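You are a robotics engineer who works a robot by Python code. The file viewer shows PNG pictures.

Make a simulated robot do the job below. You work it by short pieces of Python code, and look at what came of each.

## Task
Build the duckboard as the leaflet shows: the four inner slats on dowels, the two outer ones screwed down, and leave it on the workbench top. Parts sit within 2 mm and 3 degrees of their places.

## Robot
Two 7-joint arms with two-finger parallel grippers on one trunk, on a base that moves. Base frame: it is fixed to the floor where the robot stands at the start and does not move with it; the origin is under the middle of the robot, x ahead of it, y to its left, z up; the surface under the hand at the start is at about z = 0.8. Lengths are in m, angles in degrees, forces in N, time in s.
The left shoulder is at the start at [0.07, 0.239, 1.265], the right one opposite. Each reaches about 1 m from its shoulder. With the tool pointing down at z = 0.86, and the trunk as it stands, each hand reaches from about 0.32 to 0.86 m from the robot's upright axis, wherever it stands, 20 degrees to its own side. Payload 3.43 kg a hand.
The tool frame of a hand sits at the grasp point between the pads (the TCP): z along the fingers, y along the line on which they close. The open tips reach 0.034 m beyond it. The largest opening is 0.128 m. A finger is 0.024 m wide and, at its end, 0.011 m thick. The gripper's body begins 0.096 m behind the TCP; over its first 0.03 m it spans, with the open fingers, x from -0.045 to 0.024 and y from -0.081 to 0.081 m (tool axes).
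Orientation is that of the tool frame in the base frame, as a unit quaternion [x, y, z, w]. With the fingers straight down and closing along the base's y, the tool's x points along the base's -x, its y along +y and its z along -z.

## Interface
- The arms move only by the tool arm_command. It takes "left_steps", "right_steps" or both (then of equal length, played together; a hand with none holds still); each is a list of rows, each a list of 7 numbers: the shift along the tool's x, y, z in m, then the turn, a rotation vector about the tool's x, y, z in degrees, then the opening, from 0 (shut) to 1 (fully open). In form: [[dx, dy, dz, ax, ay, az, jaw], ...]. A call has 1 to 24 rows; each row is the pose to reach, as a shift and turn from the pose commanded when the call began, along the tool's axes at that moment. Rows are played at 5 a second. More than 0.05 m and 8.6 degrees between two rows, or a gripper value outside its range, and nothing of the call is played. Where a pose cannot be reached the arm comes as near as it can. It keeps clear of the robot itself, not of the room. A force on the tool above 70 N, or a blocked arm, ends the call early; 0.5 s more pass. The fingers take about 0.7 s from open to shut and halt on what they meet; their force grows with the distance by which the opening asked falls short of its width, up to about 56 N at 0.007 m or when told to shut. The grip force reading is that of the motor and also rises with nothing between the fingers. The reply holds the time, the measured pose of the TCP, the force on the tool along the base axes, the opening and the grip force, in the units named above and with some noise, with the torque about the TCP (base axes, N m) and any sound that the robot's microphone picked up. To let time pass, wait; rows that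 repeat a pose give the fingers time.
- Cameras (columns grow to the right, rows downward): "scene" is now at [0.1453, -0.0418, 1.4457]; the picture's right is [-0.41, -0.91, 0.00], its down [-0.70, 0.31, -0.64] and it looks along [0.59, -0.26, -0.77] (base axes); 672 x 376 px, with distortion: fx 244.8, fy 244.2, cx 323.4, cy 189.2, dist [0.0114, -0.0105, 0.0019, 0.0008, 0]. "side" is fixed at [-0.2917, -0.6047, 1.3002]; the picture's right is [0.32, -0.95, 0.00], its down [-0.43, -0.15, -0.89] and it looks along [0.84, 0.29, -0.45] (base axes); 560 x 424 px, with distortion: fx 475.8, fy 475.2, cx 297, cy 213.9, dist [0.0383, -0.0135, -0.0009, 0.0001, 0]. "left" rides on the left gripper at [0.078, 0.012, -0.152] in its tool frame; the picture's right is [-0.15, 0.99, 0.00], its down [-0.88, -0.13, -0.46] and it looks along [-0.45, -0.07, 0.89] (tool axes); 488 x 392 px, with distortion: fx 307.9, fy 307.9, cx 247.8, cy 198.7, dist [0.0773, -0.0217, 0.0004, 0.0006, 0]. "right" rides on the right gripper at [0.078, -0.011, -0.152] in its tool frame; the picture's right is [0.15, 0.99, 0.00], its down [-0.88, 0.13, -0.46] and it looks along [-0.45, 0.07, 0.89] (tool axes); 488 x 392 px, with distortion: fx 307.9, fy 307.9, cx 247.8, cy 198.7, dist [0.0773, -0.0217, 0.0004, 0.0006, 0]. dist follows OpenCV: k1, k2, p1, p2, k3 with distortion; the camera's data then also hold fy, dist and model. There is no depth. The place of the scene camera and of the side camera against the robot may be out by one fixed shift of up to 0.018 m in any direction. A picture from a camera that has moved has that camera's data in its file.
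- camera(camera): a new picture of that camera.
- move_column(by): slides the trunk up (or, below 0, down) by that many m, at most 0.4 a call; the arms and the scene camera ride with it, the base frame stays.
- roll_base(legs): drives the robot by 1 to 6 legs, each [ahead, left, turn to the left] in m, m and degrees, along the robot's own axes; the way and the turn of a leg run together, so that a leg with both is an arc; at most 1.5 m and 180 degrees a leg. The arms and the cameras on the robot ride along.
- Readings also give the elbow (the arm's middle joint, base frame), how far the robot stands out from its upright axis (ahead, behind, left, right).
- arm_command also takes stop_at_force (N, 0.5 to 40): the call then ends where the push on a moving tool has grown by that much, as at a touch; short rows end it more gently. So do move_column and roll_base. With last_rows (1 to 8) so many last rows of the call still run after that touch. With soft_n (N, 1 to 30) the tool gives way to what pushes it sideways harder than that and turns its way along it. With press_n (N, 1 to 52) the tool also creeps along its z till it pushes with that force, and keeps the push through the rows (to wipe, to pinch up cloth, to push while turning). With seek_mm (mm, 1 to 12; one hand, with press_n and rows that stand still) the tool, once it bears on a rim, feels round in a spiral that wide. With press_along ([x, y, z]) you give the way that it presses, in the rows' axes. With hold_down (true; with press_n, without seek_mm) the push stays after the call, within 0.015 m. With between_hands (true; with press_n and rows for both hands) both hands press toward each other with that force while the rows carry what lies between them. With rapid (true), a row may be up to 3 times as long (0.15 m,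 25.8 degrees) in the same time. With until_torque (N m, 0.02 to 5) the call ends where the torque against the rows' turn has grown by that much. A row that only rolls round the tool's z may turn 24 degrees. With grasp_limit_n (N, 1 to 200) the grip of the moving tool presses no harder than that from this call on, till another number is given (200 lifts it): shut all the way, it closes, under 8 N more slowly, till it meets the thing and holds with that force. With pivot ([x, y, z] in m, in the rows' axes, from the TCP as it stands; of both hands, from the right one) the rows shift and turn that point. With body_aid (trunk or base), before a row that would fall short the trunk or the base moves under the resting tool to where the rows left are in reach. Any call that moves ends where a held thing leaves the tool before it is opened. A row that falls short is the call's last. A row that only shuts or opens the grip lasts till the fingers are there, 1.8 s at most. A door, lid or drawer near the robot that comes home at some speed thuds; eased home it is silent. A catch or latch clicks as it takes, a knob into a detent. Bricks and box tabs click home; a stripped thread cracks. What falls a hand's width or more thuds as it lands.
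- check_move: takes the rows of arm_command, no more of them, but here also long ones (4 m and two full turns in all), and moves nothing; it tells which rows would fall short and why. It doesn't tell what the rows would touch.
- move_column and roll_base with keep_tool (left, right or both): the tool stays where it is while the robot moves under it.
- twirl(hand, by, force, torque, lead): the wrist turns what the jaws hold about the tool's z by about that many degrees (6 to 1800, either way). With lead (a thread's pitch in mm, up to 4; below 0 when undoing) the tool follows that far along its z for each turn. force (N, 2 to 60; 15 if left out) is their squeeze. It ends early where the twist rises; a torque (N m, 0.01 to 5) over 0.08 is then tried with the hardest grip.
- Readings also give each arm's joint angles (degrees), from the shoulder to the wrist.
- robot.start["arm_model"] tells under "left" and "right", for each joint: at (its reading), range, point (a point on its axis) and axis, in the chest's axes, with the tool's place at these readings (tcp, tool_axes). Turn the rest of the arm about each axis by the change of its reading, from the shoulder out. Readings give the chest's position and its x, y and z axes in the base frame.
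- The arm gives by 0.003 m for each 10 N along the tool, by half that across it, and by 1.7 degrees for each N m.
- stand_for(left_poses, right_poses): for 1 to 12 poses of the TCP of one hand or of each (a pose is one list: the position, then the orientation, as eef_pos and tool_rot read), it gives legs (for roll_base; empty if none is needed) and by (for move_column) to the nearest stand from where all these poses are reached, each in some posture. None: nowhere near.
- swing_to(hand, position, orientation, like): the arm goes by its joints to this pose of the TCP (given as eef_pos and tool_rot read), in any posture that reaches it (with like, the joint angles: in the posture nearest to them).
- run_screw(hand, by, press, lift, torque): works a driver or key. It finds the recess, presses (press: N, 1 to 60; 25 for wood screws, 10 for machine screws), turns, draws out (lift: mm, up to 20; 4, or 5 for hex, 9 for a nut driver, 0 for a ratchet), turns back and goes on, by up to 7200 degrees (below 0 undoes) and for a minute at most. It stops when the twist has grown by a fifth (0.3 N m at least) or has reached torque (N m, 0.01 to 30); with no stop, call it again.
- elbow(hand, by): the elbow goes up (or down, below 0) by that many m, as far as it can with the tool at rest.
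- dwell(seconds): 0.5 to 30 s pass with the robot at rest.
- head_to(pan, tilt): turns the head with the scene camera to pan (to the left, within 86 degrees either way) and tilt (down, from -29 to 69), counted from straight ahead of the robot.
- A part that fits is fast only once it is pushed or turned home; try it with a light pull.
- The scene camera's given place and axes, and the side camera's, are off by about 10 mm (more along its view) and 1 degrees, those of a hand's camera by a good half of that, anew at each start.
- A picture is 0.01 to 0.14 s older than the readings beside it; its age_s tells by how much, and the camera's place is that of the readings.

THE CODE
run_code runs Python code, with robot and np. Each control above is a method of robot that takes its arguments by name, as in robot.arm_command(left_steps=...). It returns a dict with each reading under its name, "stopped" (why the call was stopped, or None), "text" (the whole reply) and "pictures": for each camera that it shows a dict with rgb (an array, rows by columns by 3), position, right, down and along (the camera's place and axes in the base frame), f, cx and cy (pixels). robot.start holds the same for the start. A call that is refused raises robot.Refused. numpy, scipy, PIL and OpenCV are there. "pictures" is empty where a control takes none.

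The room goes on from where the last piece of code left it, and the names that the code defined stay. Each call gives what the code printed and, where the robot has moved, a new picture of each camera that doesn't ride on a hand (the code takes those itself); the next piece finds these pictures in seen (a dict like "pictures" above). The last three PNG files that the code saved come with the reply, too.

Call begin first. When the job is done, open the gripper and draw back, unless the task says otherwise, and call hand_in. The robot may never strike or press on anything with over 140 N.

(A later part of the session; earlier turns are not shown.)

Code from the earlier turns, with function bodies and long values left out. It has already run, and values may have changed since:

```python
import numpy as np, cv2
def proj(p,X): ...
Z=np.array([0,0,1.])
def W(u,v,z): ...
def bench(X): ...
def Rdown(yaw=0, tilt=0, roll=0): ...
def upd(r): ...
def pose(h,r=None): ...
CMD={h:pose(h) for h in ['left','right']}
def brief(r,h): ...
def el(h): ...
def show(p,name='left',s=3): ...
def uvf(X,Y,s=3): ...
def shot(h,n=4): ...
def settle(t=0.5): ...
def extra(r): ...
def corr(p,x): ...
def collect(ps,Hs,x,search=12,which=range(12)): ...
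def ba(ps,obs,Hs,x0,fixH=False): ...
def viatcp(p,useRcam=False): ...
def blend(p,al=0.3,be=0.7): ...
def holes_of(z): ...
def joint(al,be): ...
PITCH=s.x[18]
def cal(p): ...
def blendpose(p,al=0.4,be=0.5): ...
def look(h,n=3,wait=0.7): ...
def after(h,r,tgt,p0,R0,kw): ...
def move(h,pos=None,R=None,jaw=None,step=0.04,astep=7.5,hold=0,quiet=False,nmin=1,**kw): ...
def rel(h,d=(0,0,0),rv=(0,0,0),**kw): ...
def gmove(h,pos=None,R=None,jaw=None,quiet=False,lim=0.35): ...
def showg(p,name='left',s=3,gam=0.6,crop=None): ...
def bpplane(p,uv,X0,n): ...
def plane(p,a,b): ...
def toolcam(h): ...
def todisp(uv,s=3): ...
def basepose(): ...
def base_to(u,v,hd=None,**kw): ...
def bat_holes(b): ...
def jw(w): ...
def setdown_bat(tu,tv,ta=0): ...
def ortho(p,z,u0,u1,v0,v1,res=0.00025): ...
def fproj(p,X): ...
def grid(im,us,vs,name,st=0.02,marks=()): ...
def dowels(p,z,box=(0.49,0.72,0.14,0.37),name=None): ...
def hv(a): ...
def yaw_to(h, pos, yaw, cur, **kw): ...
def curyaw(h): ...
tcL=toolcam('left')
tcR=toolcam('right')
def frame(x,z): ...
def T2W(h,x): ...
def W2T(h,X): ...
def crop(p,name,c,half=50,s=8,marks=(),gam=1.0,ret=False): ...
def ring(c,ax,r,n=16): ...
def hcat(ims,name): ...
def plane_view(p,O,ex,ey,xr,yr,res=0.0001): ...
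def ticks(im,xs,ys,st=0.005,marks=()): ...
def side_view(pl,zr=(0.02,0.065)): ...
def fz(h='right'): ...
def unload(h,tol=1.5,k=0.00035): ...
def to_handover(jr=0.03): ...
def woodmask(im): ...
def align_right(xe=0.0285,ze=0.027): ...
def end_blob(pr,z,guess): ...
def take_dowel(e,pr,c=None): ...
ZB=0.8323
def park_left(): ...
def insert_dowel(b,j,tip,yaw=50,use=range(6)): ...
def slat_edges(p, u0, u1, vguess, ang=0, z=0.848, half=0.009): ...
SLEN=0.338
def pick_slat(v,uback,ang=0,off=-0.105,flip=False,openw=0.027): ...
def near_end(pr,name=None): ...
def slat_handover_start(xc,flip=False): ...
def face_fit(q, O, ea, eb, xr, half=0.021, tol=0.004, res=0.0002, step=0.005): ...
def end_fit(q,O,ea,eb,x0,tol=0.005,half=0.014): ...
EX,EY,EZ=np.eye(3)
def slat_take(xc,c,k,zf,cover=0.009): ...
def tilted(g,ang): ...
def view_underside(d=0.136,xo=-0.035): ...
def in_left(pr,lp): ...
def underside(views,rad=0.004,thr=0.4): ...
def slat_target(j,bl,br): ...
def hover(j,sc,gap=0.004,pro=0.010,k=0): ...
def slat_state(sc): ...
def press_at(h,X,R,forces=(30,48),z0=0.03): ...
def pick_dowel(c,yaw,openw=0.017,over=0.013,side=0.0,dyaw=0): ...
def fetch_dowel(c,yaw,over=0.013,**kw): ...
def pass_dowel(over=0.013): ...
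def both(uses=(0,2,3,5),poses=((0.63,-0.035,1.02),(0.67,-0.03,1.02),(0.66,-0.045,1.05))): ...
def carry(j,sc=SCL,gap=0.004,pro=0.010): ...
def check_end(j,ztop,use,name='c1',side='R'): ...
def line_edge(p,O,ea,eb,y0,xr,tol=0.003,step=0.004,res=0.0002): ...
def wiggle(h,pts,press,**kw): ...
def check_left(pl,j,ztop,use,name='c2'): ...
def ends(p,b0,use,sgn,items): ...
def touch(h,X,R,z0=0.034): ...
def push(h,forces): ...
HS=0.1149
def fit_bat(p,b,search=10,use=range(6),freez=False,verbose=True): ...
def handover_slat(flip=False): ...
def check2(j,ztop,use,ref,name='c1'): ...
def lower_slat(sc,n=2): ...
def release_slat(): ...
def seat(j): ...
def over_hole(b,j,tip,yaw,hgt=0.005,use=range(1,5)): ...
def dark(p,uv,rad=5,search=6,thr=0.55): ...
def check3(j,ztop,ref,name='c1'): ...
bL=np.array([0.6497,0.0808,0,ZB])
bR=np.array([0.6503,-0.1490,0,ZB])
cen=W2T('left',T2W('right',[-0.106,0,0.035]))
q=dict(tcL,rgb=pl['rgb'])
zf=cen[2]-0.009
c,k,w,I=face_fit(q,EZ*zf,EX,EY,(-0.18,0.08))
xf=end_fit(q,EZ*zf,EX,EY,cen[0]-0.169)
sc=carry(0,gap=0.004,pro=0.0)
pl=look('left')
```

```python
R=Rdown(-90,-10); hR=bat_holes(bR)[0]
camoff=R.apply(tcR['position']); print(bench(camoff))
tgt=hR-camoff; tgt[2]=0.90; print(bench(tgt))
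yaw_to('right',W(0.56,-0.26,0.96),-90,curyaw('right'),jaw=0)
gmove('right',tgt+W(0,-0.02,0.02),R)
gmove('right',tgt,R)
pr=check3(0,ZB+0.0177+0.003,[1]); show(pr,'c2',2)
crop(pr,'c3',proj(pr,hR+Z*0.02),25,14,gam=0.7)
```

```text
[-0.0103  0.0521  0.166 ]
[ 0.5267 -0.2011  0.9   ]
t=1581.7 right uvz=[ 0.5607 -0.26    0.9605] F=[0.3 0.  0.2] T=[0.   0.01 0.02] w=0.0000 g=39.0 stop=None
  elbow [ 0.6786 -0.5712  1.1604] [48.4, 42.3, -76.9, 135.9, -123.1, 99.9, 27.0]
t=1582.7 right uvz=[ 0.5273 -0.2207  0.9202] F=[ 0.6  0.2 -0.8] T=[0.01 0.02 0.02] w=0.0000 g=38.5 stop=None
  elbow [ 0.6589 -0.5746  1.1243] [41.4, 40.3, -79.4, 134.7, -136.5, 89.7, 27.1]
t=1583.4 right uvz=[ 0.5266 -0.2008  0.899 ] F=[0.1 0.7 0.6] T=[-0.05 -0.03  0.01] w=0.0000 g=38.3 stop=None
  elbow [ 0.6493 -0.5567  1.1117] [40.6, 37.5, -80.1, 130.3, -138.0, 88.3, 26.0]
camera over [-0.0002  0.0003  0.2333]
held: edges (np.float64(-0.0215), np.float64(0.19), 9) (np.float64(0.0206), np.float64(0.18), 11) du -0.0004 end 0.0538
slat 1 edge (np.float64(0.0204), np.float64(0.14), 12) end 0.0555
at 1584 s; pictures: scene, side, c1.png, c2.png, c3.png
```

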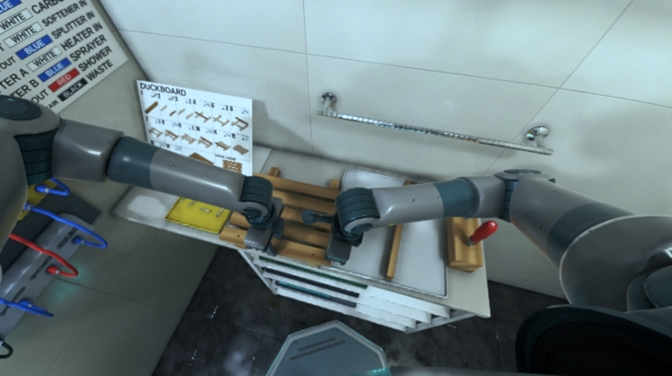

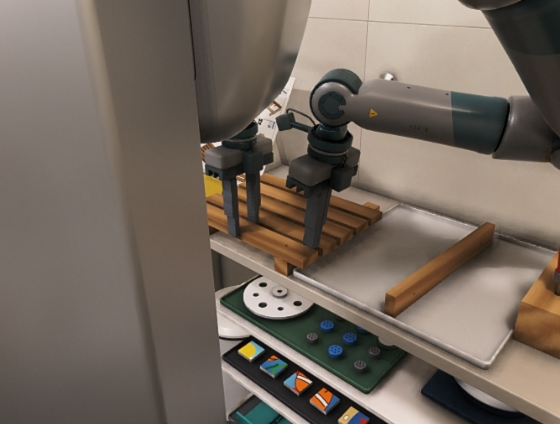

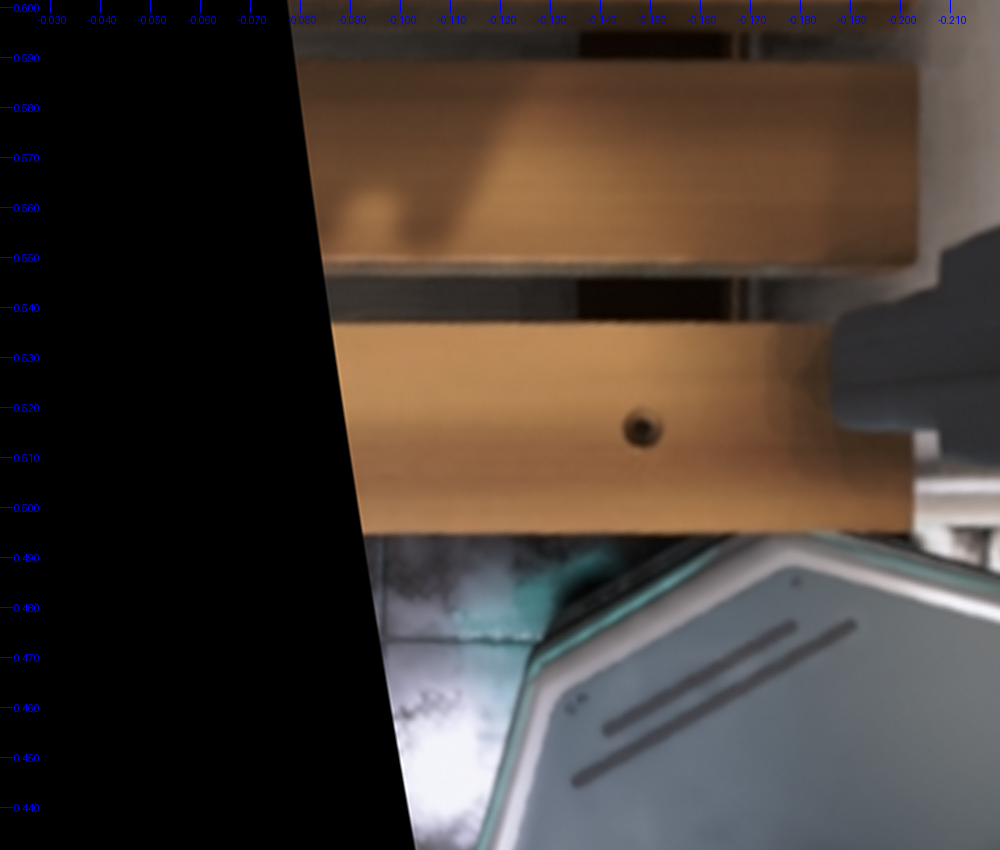

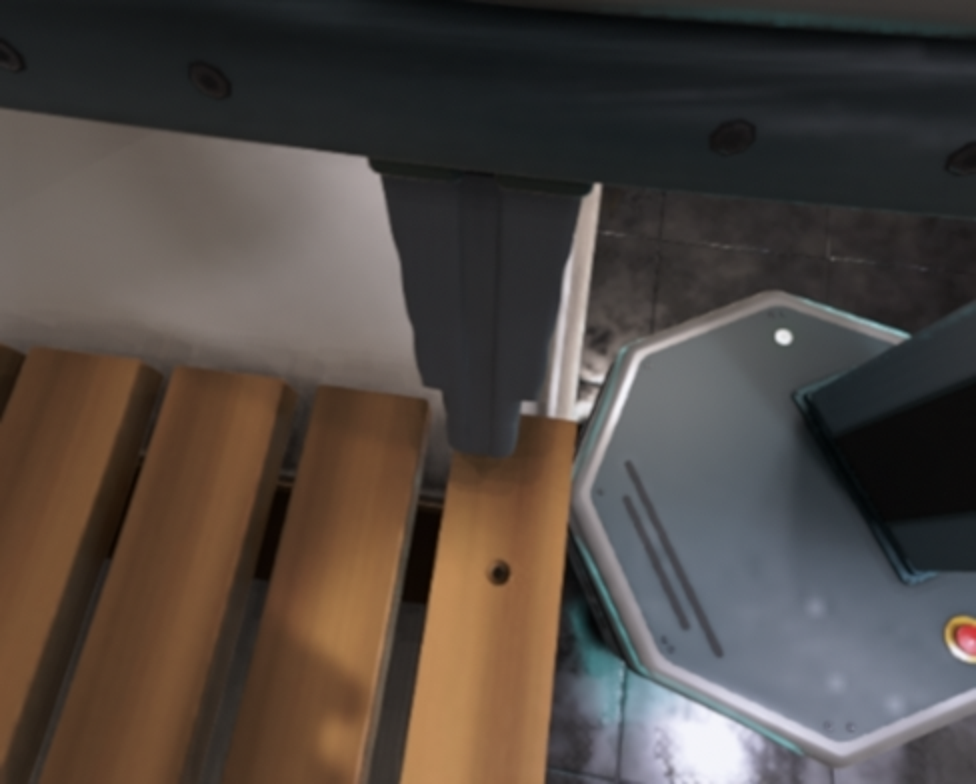

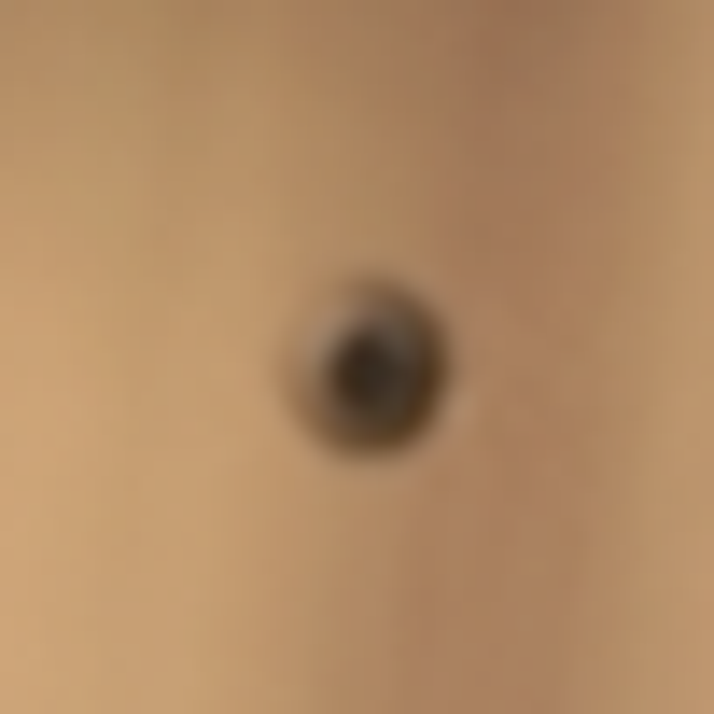

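```python
look('left',n=1); rel('left',(0,-0.001,0),quiet=True,hold=2)
r=rel('left',(0,0,-0.007),step=0.0005,stop_at_force=2.5); slat_state(sc)
pr=check3(0,ZB+0.0177,[1,2])
im,us,vs=ortho(pr,ZB,0.50,0.66,-0.19,-0.11,0.0002); im=(255*(im/255.)**0.45).astype(np.uint8); grid(im,us,vs,'c2',0.01)
print(SLEN)
```

```text
t=1588.0 left uvz=[ 0.516  -0.036   0.8756] F=[ 0.3 -0.6 -0.9] T=[-0.08  0.05  0.  ] w=0.0412 g=56.2 stop=stopped in row 7 (left hand): the force on the tool changed by as much as was asked; the commanded pose now lies on the row's line, as far along as the tool got
underside above batten: right 0.0009 left 0.0017 (array([ 0.5, -0.4, -0.9]), array([-0.09,  0.02,  0.  ]))
camera over [-0.0002  0.0001  0.2334]
held: edges (np.float64(-0.0213), np.float64(-0.24), 10) (np.float64(0.0215), np.float64(0.23), 11) du 0.0001 end 0.0558
slat 1 edge (np.float64(0.0203), np.float64(0.15), 12) end 0.0554
slat 2 edge (np.float64(0.0204), np.float64(-0.2), 11) end 0.0555
0.338
at 1589 s; pictures: scene, side, c1.png, c2.png
```

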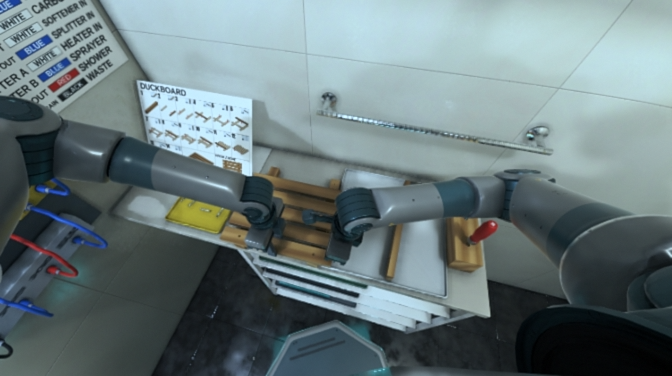

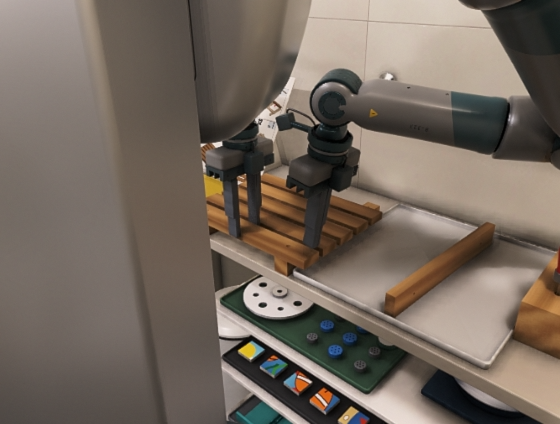

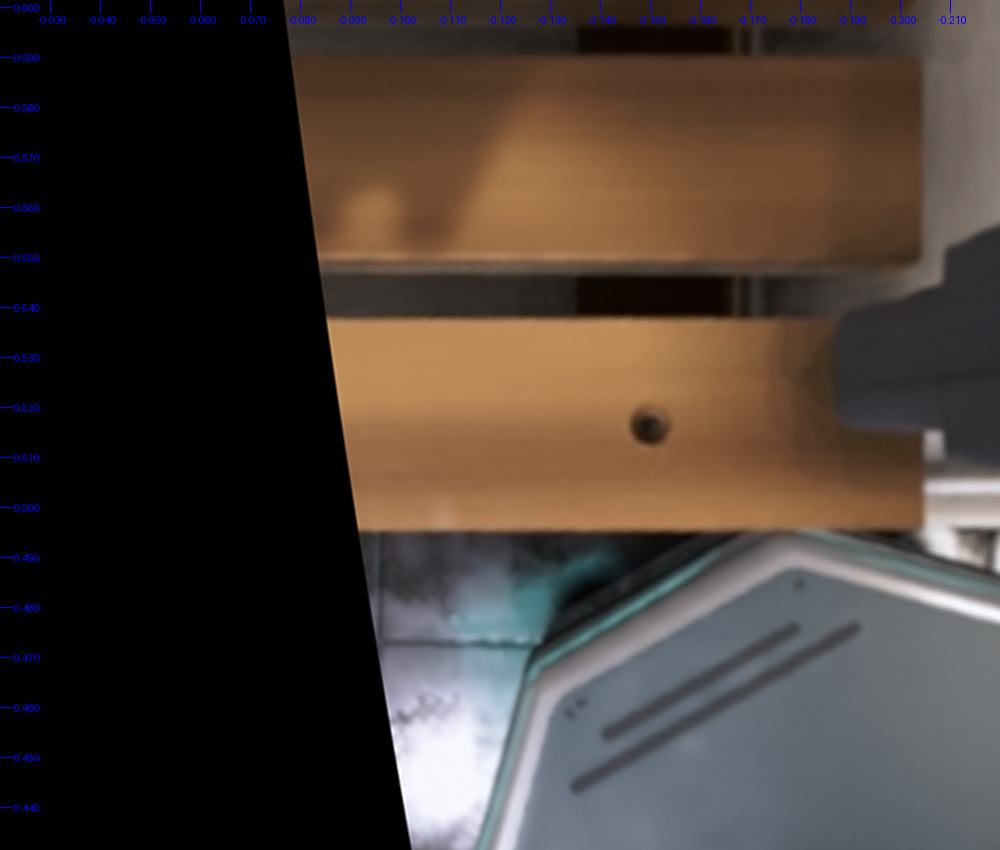

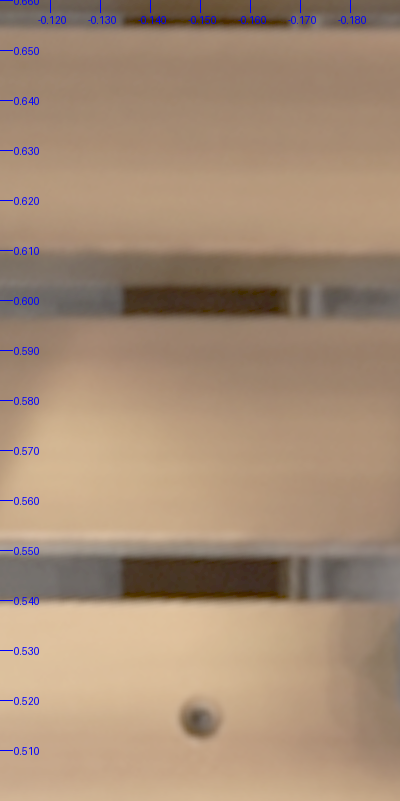

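```python
for i in range(3):
    rel('left',(-0.00015,0,-0.001),quiet=True,hold=2); slat_state(sc)
    if fz('left')[0][2]>3: break
pr=check3(0,ZB+0.0177,[1,2])
pl=look('left',4); show(pl,'c2',2)
```

```text
underside above batten: right 0.0015 left 0.0027 (array([ 0.4, -0.2,  1.9]), array([-0.28,  0.1 , -0.13]))
underside above batten: right 0.0014 left 0.0028 (array([-0.8,  0.9,  2.7]), array([-0.09,  0.1 , -0.02]))
underside above batten: right 0.0014 left 0.0028 (array([-0.5,  1.2,  5.7]), array([ 0.03,  0.12, -0.01]))
camera over [-0.0004  0.0002  0.2334]
held: edges (np.float64(-0.0213), np.float64(-0.16), 10) (np.float64(0.0212), np.float64(0.08), 11) du -0.0000 end 0.0560
slat 1 edge (np.float64(0.0203), np.float64(0.09), 12) end 0.0554
slat 2 edge (np.float64(0.0202), np.float64(-0.41), 13) end 0.0556
at 1592 s; pictures: scene, side, c1.png, c2.png
```

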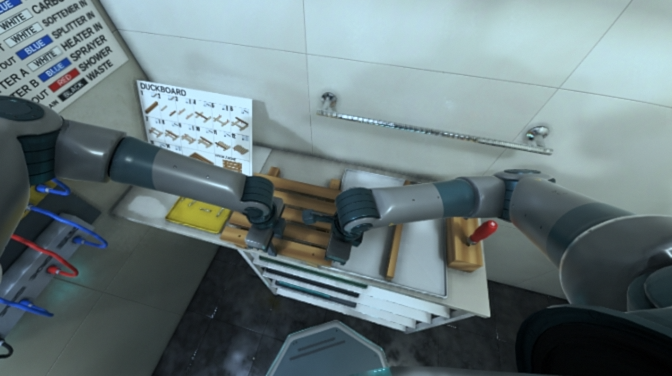

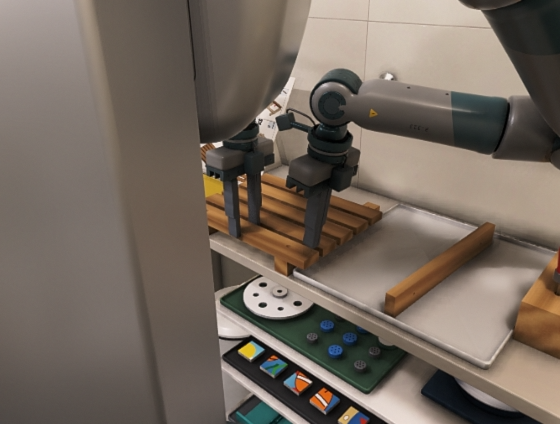

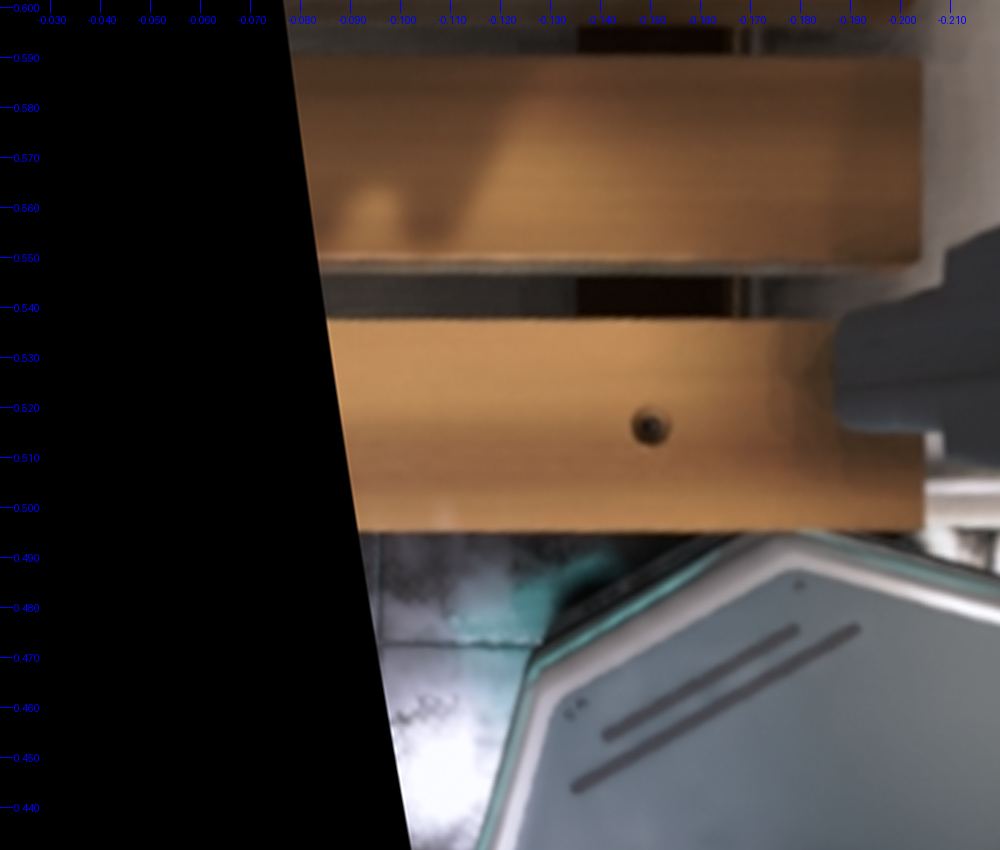

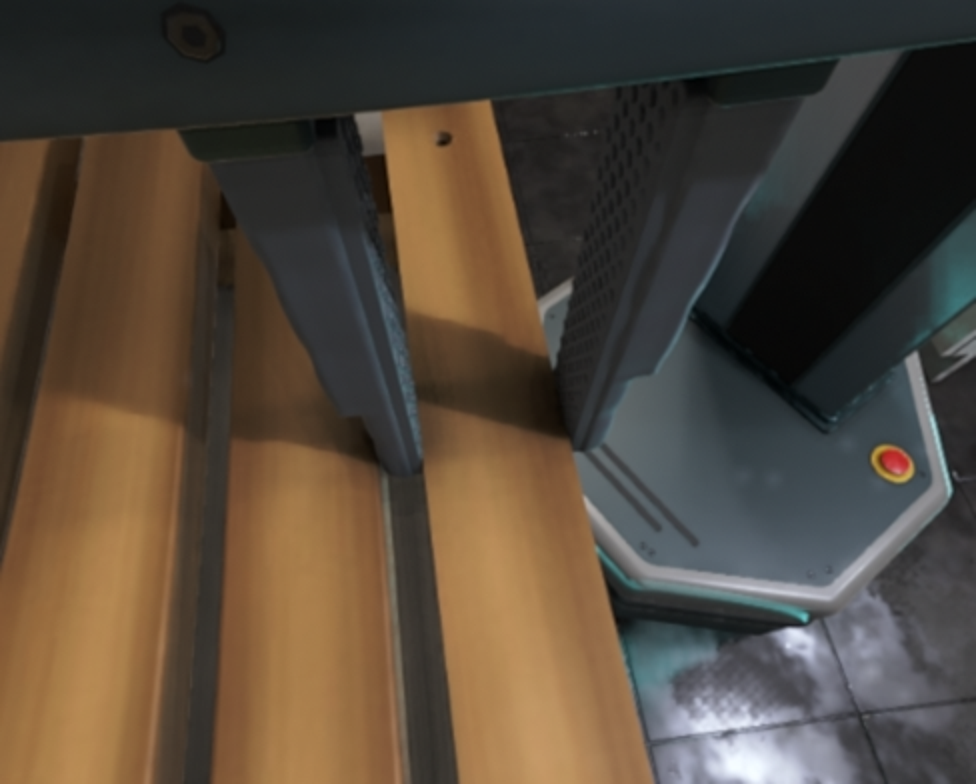

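```python
def par(p,vr,js,zt=ZB+0.0177):
    # edges of slats in bench frame as function of v
    for j,sg in js:
        m,yaw,sp=slat_target(j,bL,bR); O=m.copy(); O[2]=zt
        ea=hv(90); eb=hv(0); v0=bench(O)[1]
        try:
            c,a,n=line_edge(p,O,ea,eb,sg*0.0208,(vr[0]-v0,vr[1]-v0),tol=0.0025)
            print('slat',j,sg,'off %.4f ang %.2f n %d'%(c-sg*0.0208,a,n),' at L %.4f at R %.4f'%(c-sg*0.0208+np.radians(a)*HS,c-sg*0.0208-np.radians(a)*HS))
        except Exception as ex: print(j,sg,'fail')
par(pl,(-0.02,0.055),[(0,-1),(0,1),(1,-1),(1,1),(2,1)])
par(pl,(-0.15,0.055),[(0,-1),(0,1),(1,-1),(1,1),(2,1)])
im,us,vs=ortho(pl,ZB+0.0177,0.48,0.66,-0.17,0.08,0.0002); grid(im,us,vs,'c1',0.01)
```

```text
slat 0 -1 off -0.0007 ang -0.36 n 17  at L -0.0014 at R 0.0000
slat 0 1 off -0.0003 ang -0.00 n 18  at L -0.0003 at R -0.0003
slat 1 -1 off -0.0022 ang 0.23 n 18  at L -0.0017 at R -0.0027
slat 1 1 off -0.0012 ang 0.20 n 16  at L -0.0008 at R -0.0016
slat 2 1 off 0.0036 ang -11.17 n 4  at L -0.0188 at R 0.0260
slat 0 -1 off -0.0010 ang 0.02 n 39  at L -0.0010 at R -0.0010
slat 0 1 off -0.0003 ang -0.04 n 42  at L -0.0004 at R -0.0002
slat 1 -1 off -0.0016 ang -0.41 n 27  at L -0.0024 at R -0.0008
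slat 1 1 off -0.0009 ang -0.14 n 38  at L -0.0012 at R -0.0006
slat 2 1 off -0.0009 ang 0.13 n 24  at L -0.0006 at R -0.0012
at 1592 s; pictures: c1.png
```

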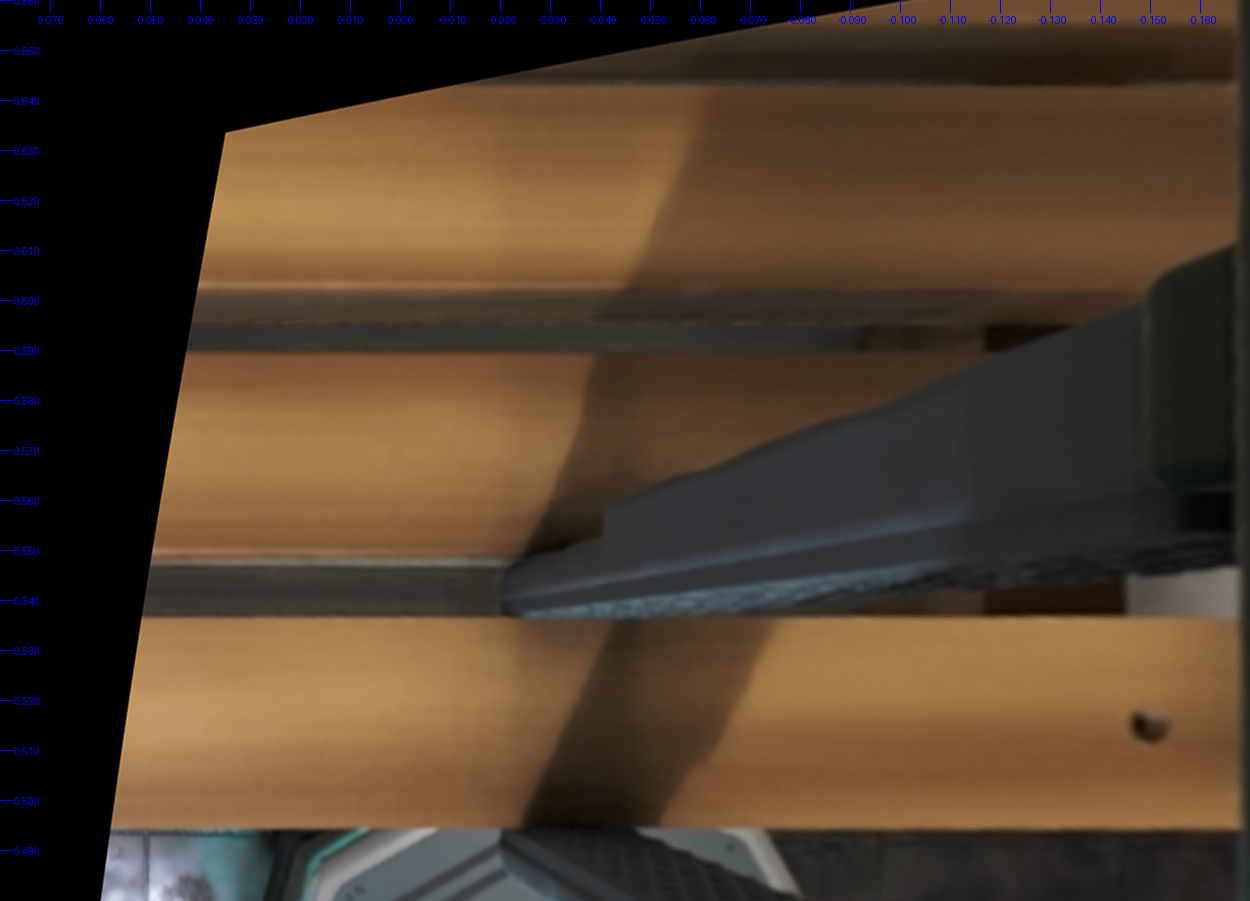

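```python
rel('left',(-0.0003,0.0002,0.002),quiet=True,hold=3); print(fz('left'))
pr=check3(0,ZB+0.0177,[1],None)
r=move('left',jaw=jw(0.0445),hold=3,quiet=True); print(r['left_width'],fz('left'))
pr=check3(0,ZB+0.0177,[1],None)
r=rel('left',(-0.0004,0,0.013),step=0.002,quiet=True); print(fz('left'))
rel('left',(0,0,0.03),step=0.015,quiet=True)
pr=check3(0,ZB+0.0177,[1,2])
```

```text
(array([0.7, 1.6, 1.2]), array([-0.34,  0.07,  0.05]))
camera over [-0.0002  0.0008  0.2337]
held: edges (np.float64(-0.0222), np.float64(0.0), 10) (np.float64(0.0203), np.float64(-0.03), 11) du -0.0010 end 0.0558
slat 1 edge (np.float64(0.0206), np.float64(0.22), 12) end 0.0549
0.044 (array([-0.6, -0.6, -0.5]), array([0.01, 0.01, 0.  ]))
camera over [-0.0002  0.0007  0.2337]
held: edges (np.float64(-0.0217), np.float64(-0.16), 10) (np.float64(0.0208), np.float64(-0.0), 11) du -0.0005 end 0.0563
slat 1 not measured
(array([-1.1, -0.2, -0.3]), array([ 0.02, -0.02, -0.03]))
camera over [-0.0002  0.0008  0.2337]
held: edges (np.float64(-0.0217), np.float64(-0.16), 10) (np.float64(0.0208), np.float64(-0.0), 11) du -0.0005 end 0.0563
slat 1 not measured
slat 2 not measured
at 1600 s; pictures: scene, side, c1.png
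```

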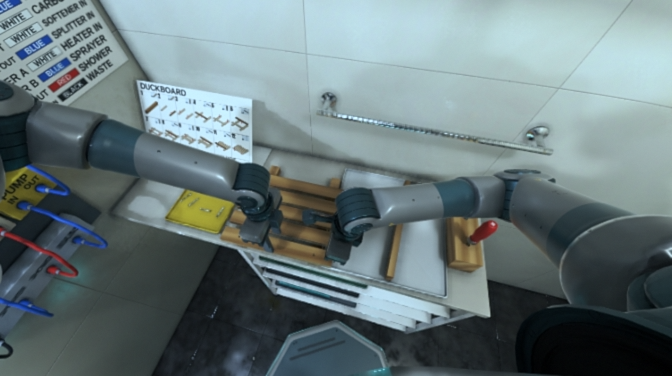

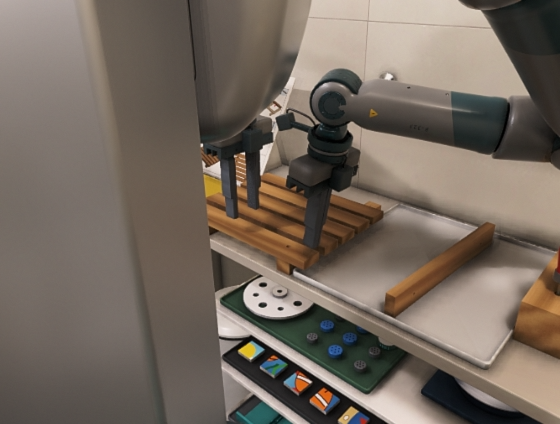

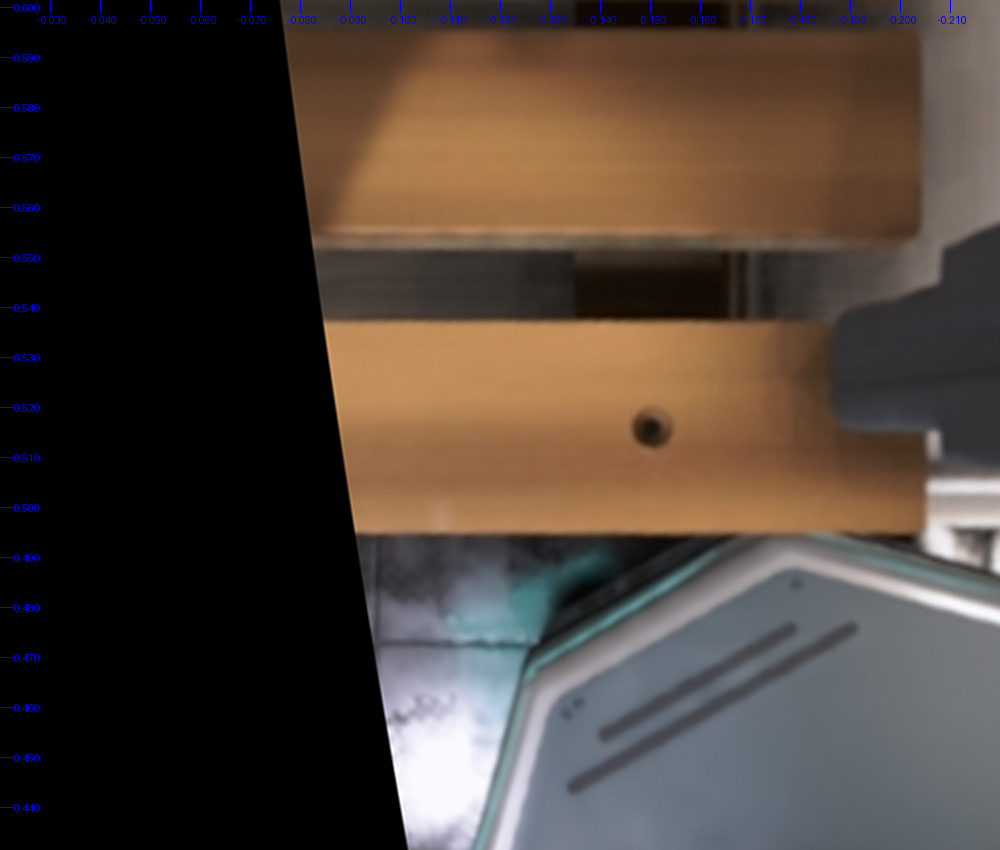

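```python
move('left',jaw=0,hold=1,quiet=True)
gmove('left',W(0.505,0.05,0.91),Rdown(-90,0))
pl=look('left',4); pr=look('right',4,wait=0)
def prof_edges(p,z,u0,u1,v0,v1,res=0.0001,thr=1.0):
    im,us,vs=ortho(p,z,u0,u1,v0,v1,res); g=cv2.GaussianBlur(im.astype(np.float32),(0,0),3).mean(1); d=np.gradient(g.sum(1))
    from scipy.signal import find_peaks
    pk,_=find_peaks(np.abs(d),height=thr,distance=10)
    return [(round(float(us[i]),4),round(float(-d[i]),1)) for i in pk[::-1]]
ZT=ZB+0.0177
print('L',prof_edges(pl,ZT,0.485,0.66,0.105,0.125))
print('L mid',prof_edges(pl,ZT,0.485,0.66,-0.04,-0.02))
print('R',prof_edges(pr,ZT,0.485,0.66,-0.125,-0.105))
im,us,vs=ortho(pl,ZT,0.48,0.66,-0.08,0.15,0.0002); grid(im,us,vs,'c1',0.01)
```

```text
t=1601.5 left uvz=[0.5059 0.0509 0.9062] F=[0.  0.1 0.6] T=[-0.01 -0.04  0.01] w=0.0000 g=42.5 stop=None
  elbow [0.3483 0.2817 1.3357] [85.1, 26.0, -125.4, 111.5, 69.3, -57.3, -26.8]
L [(0.4865, -3.6), (0.4949, 16.1), (0.5051, 1.3), (0.5074, 1.3), (0.518, -1.1), (0.52, -1.2), (0.535, -1.1), (0.5371, -12.5), (0.5413, -1.1), (0.5457, 1.2), (0.5519, 9.0), (0.5538, -1.4), (0.5552, 7.2), (0.5565, -4.3), (0.5666, 1.1), (0.568, 1.2), (0.5725, 1.1), (0.5881, -1.4), (0.5956, -13.9), (0.6008, 2.2), (0.6029, 1.5), (0.6065, 3.0), (0.6081, 11.2), (0.6098, -5.7), (0.6197, 1.6), (0.6212, 1.2), (0.6361, -1.2), (0.6414, -1.3), (0.6446, -8.8)]
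L mid [(0.4917, 1.6), (0.4949, -1.2), (0.5193, -1.1), (0.5236, 14.7), (0.5368, -11.7), (0.5513, 9.3), (0.5535, -3.4), (0.5559, -1.9), (0.5574, 1.4), (0.5621, 1.3), (0.5821, -1.3), (0.5857, -1.2), (0.5956, 1.3), (0.6013, -2.3), (0.6053, 1.3), (0.6082, 2.0), (0.6115, 1.3), (0.6158, 1.0), (0.6485, -1.1), (0.6502, -4.0), (0.657, 1.7)]
R [(0.4862, -2.7), (0.4914, -1.2), (0.493, -1.2), (0.4948, 17.6), (0.4985, -1.3), (0.5021, -1.7), (0.517, 1.5), (0.5372, -16.5), (0.5516, 10.6), (0.5537, -2.9), (0.555, 1.1), (0.5562, -2.1), (0.5956, -3.2), (0.6011, 2.5), (0.6082, 4.8), (0.612, 1.2), (0.6494, -6.3), (0.652, -2.5), (0.6557, 1.1)]
at 1602 s; pictures: scene, side, c1.png
```

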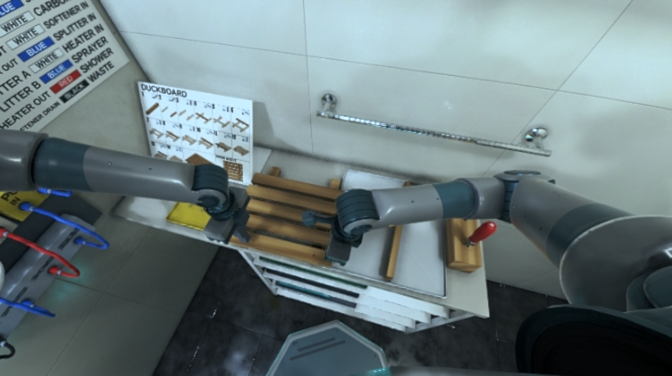

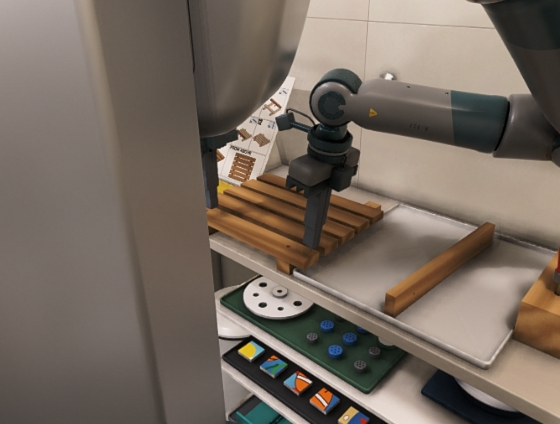

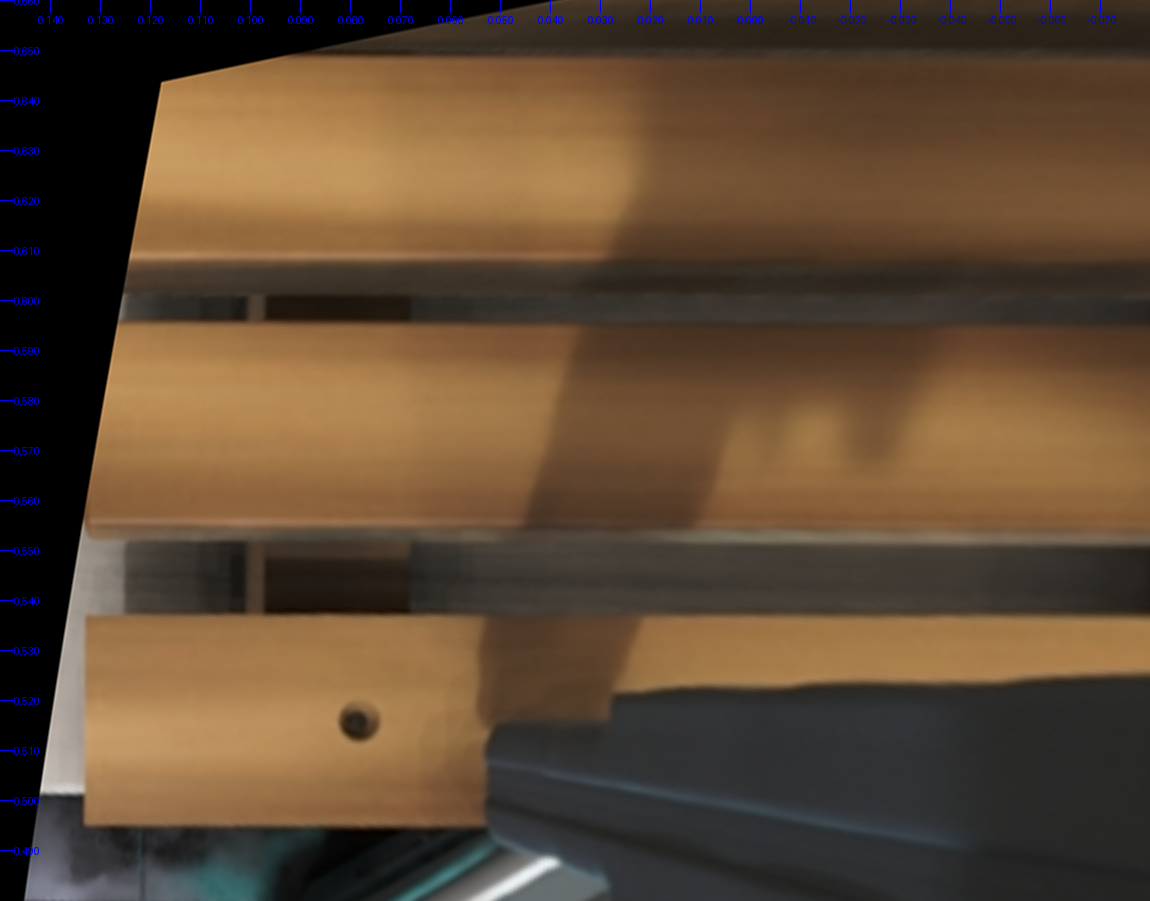

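```python
bL=np.array(bL,float); bR=np.array(bR,float); bL[0]+=0.005; bR[0]+=0.005; bL[1]=0.0795; bR[1]=-0.1502
def edge_at(p,u,vr,sign,tol=0.004,z=None):
    im,us,vs=ortho(p,ZT if z is None else z,u-tol-0.002,u+tol+0.002,vr[0],vr[1],0.0001); g=cv2.GaussianBlur(im.astype(np.float32),(0,0),3).mean(1).sum(1); d=-np.gradient(g)*sign
    w=np.abs(us-u)<tol; k=np.where(w)[0][d[w].argmax()]; return us[k],d[k]
def gap0(h,vr,u0):
    p=look(h,3,wait=0.4); a,sa=edge_at(p,u0,vr,-1,0.006); b,sb=edge_at(p,0.5956,vr,-1,0.003); return (b-a)-PITCH,a,b,p
VR={'left':(0.103,0.120),'right':(-0.128,-0.110)}
gmove('left',W(0.474,0.062,0.905),Rdown(-90,0),quiet=True); gmove('right',W(0.474,-0.165,0.905),Rdown(-90,0),quiet=True)
for h in ('left','right'):
    look(h,n=1); t=bench(CMD[h][0]); move(h,W(0.475,t[1],0.875),Rdown(-90,0),step=0.003,stop_at_force=3)
for h in ('left','right'):
    e,a,b,p=gap0(h,VR[h],0.539); print(h,e,a,b)
    im,us,vs=ortho(p,ZT,0.46,0.62,bench(CMD[h][0])[1]-0.04,bench(CMD[h][0])[1]+0.08,0.0002); grid(im,us,vs,'c1' if h=='left' else 'c2',0.01)
```

```text
t=1607.9 left uvz=[0.4759 0.0641 0.8742] F=[ 0.2  0.5 -0.5] T=[-0.02 -0.01  0.02] w=0.0000 g=43.2 stop=None
t=1611.9 right uvz=[ 0.4753 -0.1664  0.8726] F=[ 0.6 -0.5  0.7] T=[-0.04  0.01  0.03] w=0.0000 g=38.5 stop=None
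Traceback (most recent call last):
  File "code107", line 12, in <module>
    e,a,b,p=gap0(h,VR[h],0.539); print(h,e,a,b)
            ~~~~^^^^^^^^^^^^^^^
  File "code107", line 6, in gap0
    p=look(h,3,wait=0.4); a,sa=edge_at(p,u0,vr,-1,0.006); b,sb=edge_at(p,0.5956,vr,-1,0.003); return (b-a)-PITCH,a,b,p
  File "code22", line 7, in look
    if wait: settle(wait)
             ~~~~~~^^^^^^
  File "code13", line 17, in settle
    def settle(t=0.5): return upd(robot.dwell(seconds=t))
                                  ~~~~~~~~~~~^^^^^^^^^^^
Refused: 0.4 is not a number from 0.5 to 30
at 1612 s; pictures: scene, side
```

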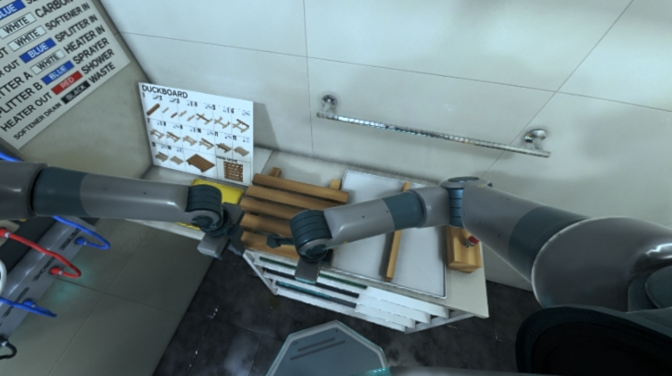

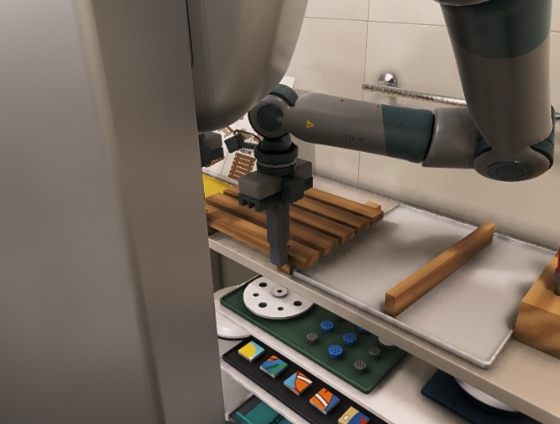

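```python
el('right')
r=upd(robot.elbow(hand='right',by=0.08)); print(r['text'][:300]); el('right'); brief(r,'right')
```

```text
  elbow [ 0.6331 -0.4644  1.0889] [41.3, 24.4, -86.0, 121.7, -136.9, 97.9, 32.3]
clock: 1613.1
left_eef_pos: [0.4648, -0.1232, 0.874]
left_tool_rot: [0.832, 0.555, -0.001, 0.001]
left_wrist_force: [0.1, 0.4, 0.1]
left_wrist_torque: [0.01, -0.03, -0.01]
left_width: 0.0
left_gripper_force: 43.4
left_joint angles: [79.7, 29.8, -124.3, 112.2, 63.1, -58.4, -26.9]
left_elbow: [0.4075,
  elbow [ 0.6867 -0.4241  1.16  ] [57.2, 23.1, -104.5, 122.1, -130.5, 85.2, 44.9]
t=1613.1 right uvz=[ 0.4758 -0.1668  0.8727] F=[ 0.4  0.2 -0.2] T=[-0.01 -0.01  0.  ] w=0.0000 g=38.4 stop=None
at 1613 s; pictures: scene, side
```

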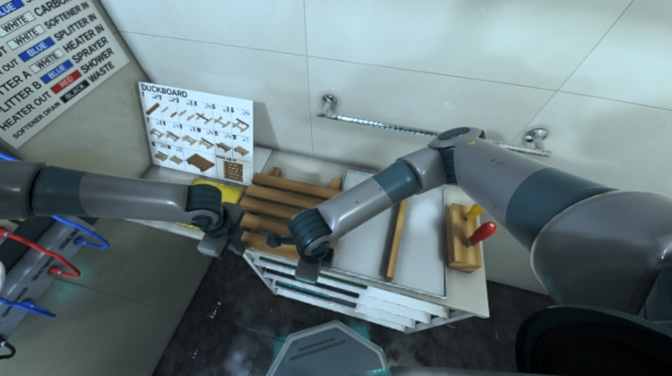

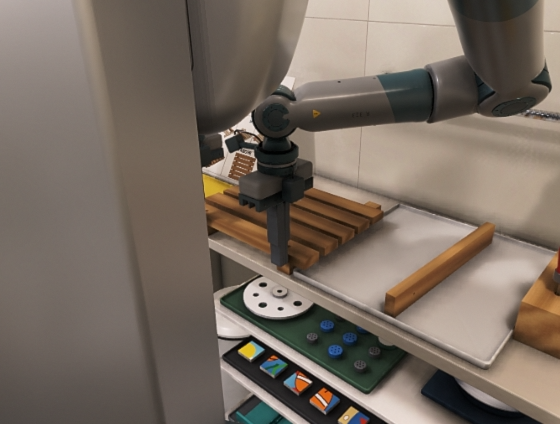

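```python
def gap0(h,vr,u0,u1=0.5956):
    settle(0.5); p=cal(shot(h,3)); a,sa=edge_at(p,u0,vr,-1,0.006); b,sb=edge_at(p,u1,vr,-1,0.003); return (b-a)-PITCH,a,b,p
for h in ('left','right'): look(h,n=1)
E={}
for h in ('left','right'):
    e,a,b,p=gap0(h,VR[h],0.539); print(h,'%.4f %.4f %.4f'%(e,a,b)); E[h]=e
    rel(h,(0.004,0,0),step=0.002,quiet=True)
for it in range(10):
    for h in ('left','right'):
        if E[h]>0.0018:
            rel(h,(0.001,0,0),quiet=True,hold=1)
        e,a,b,p=gap0(h,VR[h],0.539); E[h]=e; print(h,'cmd %.4f e %.4f %.4f %.4f'%(bench(CMD[h][0])[0],e,a,b))
    if max(E.values())<=0.0018 or min(E.values())<0.0002: break
im,us,vs=ortho(p,ZT,0.46,0.62,-0.21,-0.08,0.0002); grid(im,us,vs,'c1',0.01)
```

```text
left 0.0046 0.5362 0.5944
right 0.0054 0.5372 0.5962
left cmd 0.4807 e 0.0046 0.5361 0.5943
right cmd 0.4801 e 0.0059 0.5381 0.5976
left cmd 0.4817 e 0.0048 0.5361 0.5945
right cmd 0.4811 e 0.0059 0.5367 0.5962
left cmd 0.4827 e 0.0049 0.5364 0.5949
right cmd 0.4821 e 0.0063 0.5376 0.5975
left cmd 0.4837 e 0.0039 0.5361 0.5936
right cmd 0.4831 e 0.0062 0.5372 0.5970
left cmd 0.4847 e 0.0033 0.5384 0.5953
right cmd 0.4841 e 0.0061 0.5377 0.5974
left cmd 0.4857 e 0.0022 0.5389 0.5947
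right cmd 0.4851 e 0.0055 0.5383 0.5974
left cmd 0.4867 e 0.0000 0.5400 0.5936
right cmd 0.4861 e 0.0044 0.5391 0.5971
at 1632 s; pictures: scene, side, c1.png
```

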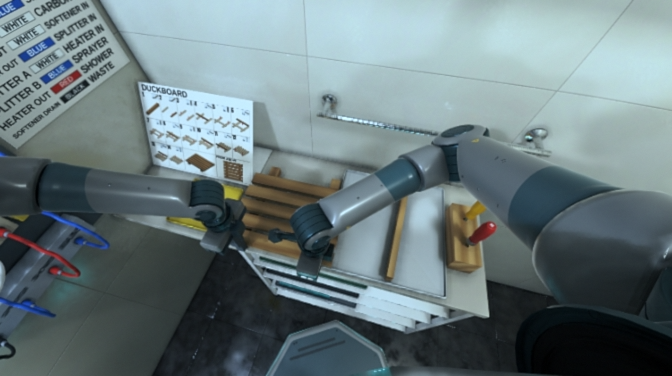

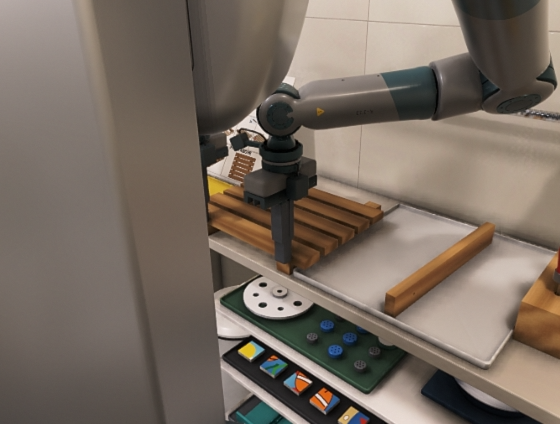

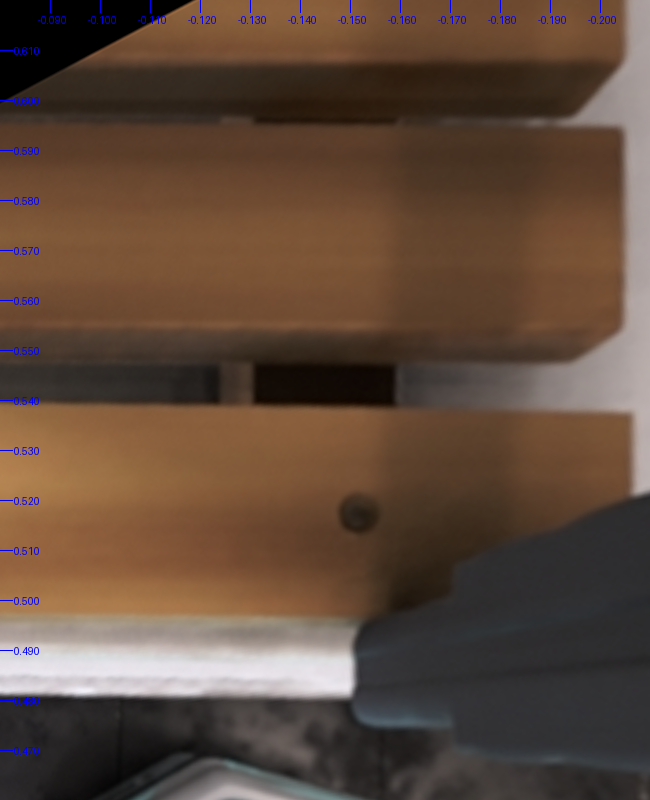

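```python
settle(0.5); pl=cal(shot('left',4)); pr=cal(shot('right',4))
print('L',prof_edges(pl,ZT,0.485,0.61,0.085,0.095,thr=2))
print('L',prof_edges(pl,ZT,0.485,0.61,0.105,0.120,thr=2))
print('R',prof_edges(pr,ZT,0.525,0.61,-0.200,-0.170,thr=2))
print('R',prof_edges(pr,ZT,0.485,0.61,-0.148,-0.135,thr=2))
im,us,vs=ortho(pl,ZT,0.46,0.62,0.0,0.15,0.0002); grid(im,us,vs,'c1',0.01)
```

```text
L [(0.4954, 35.1), (0.4979, -18.6), (0.5399, -25.1), (0.5479, 10.2), (0.553, 9.4), (0.5546, -4.2), (0.5937, -18.0), (0.5959, 8.7), (0.6039, 2.4), (0.6061, 6.2), (0.6077, -3.6)]
L [(0.4959, 36.8), (0.4982, -19.6), (0.5401, -17.5), (0.5415, -2.1), (0.5479, 6.3), (0.5518, 2.3), (0.5532, 8.6), (0.5546, -4.4), (0.5936, -15.1), (0.5958, 3.0), (0.606, 9.0), (0.6075, -13.9)]
R [(0.5379, 5.8), (0.5476, -6.9), (0.5948, 5.6), (0.5966, -6.7), (0.6079, 4.4)]
R [(0.4906, -7.1), (0.4947, -2.7), (0.4967, -5.6), (0.5389, -16.0), (0.5473, 4.4), (0.5541, 4.6), (0.5953, -8.4), (0.6075, 6.4)]
at 1632 s; pictures: scene, side, c1.png
```

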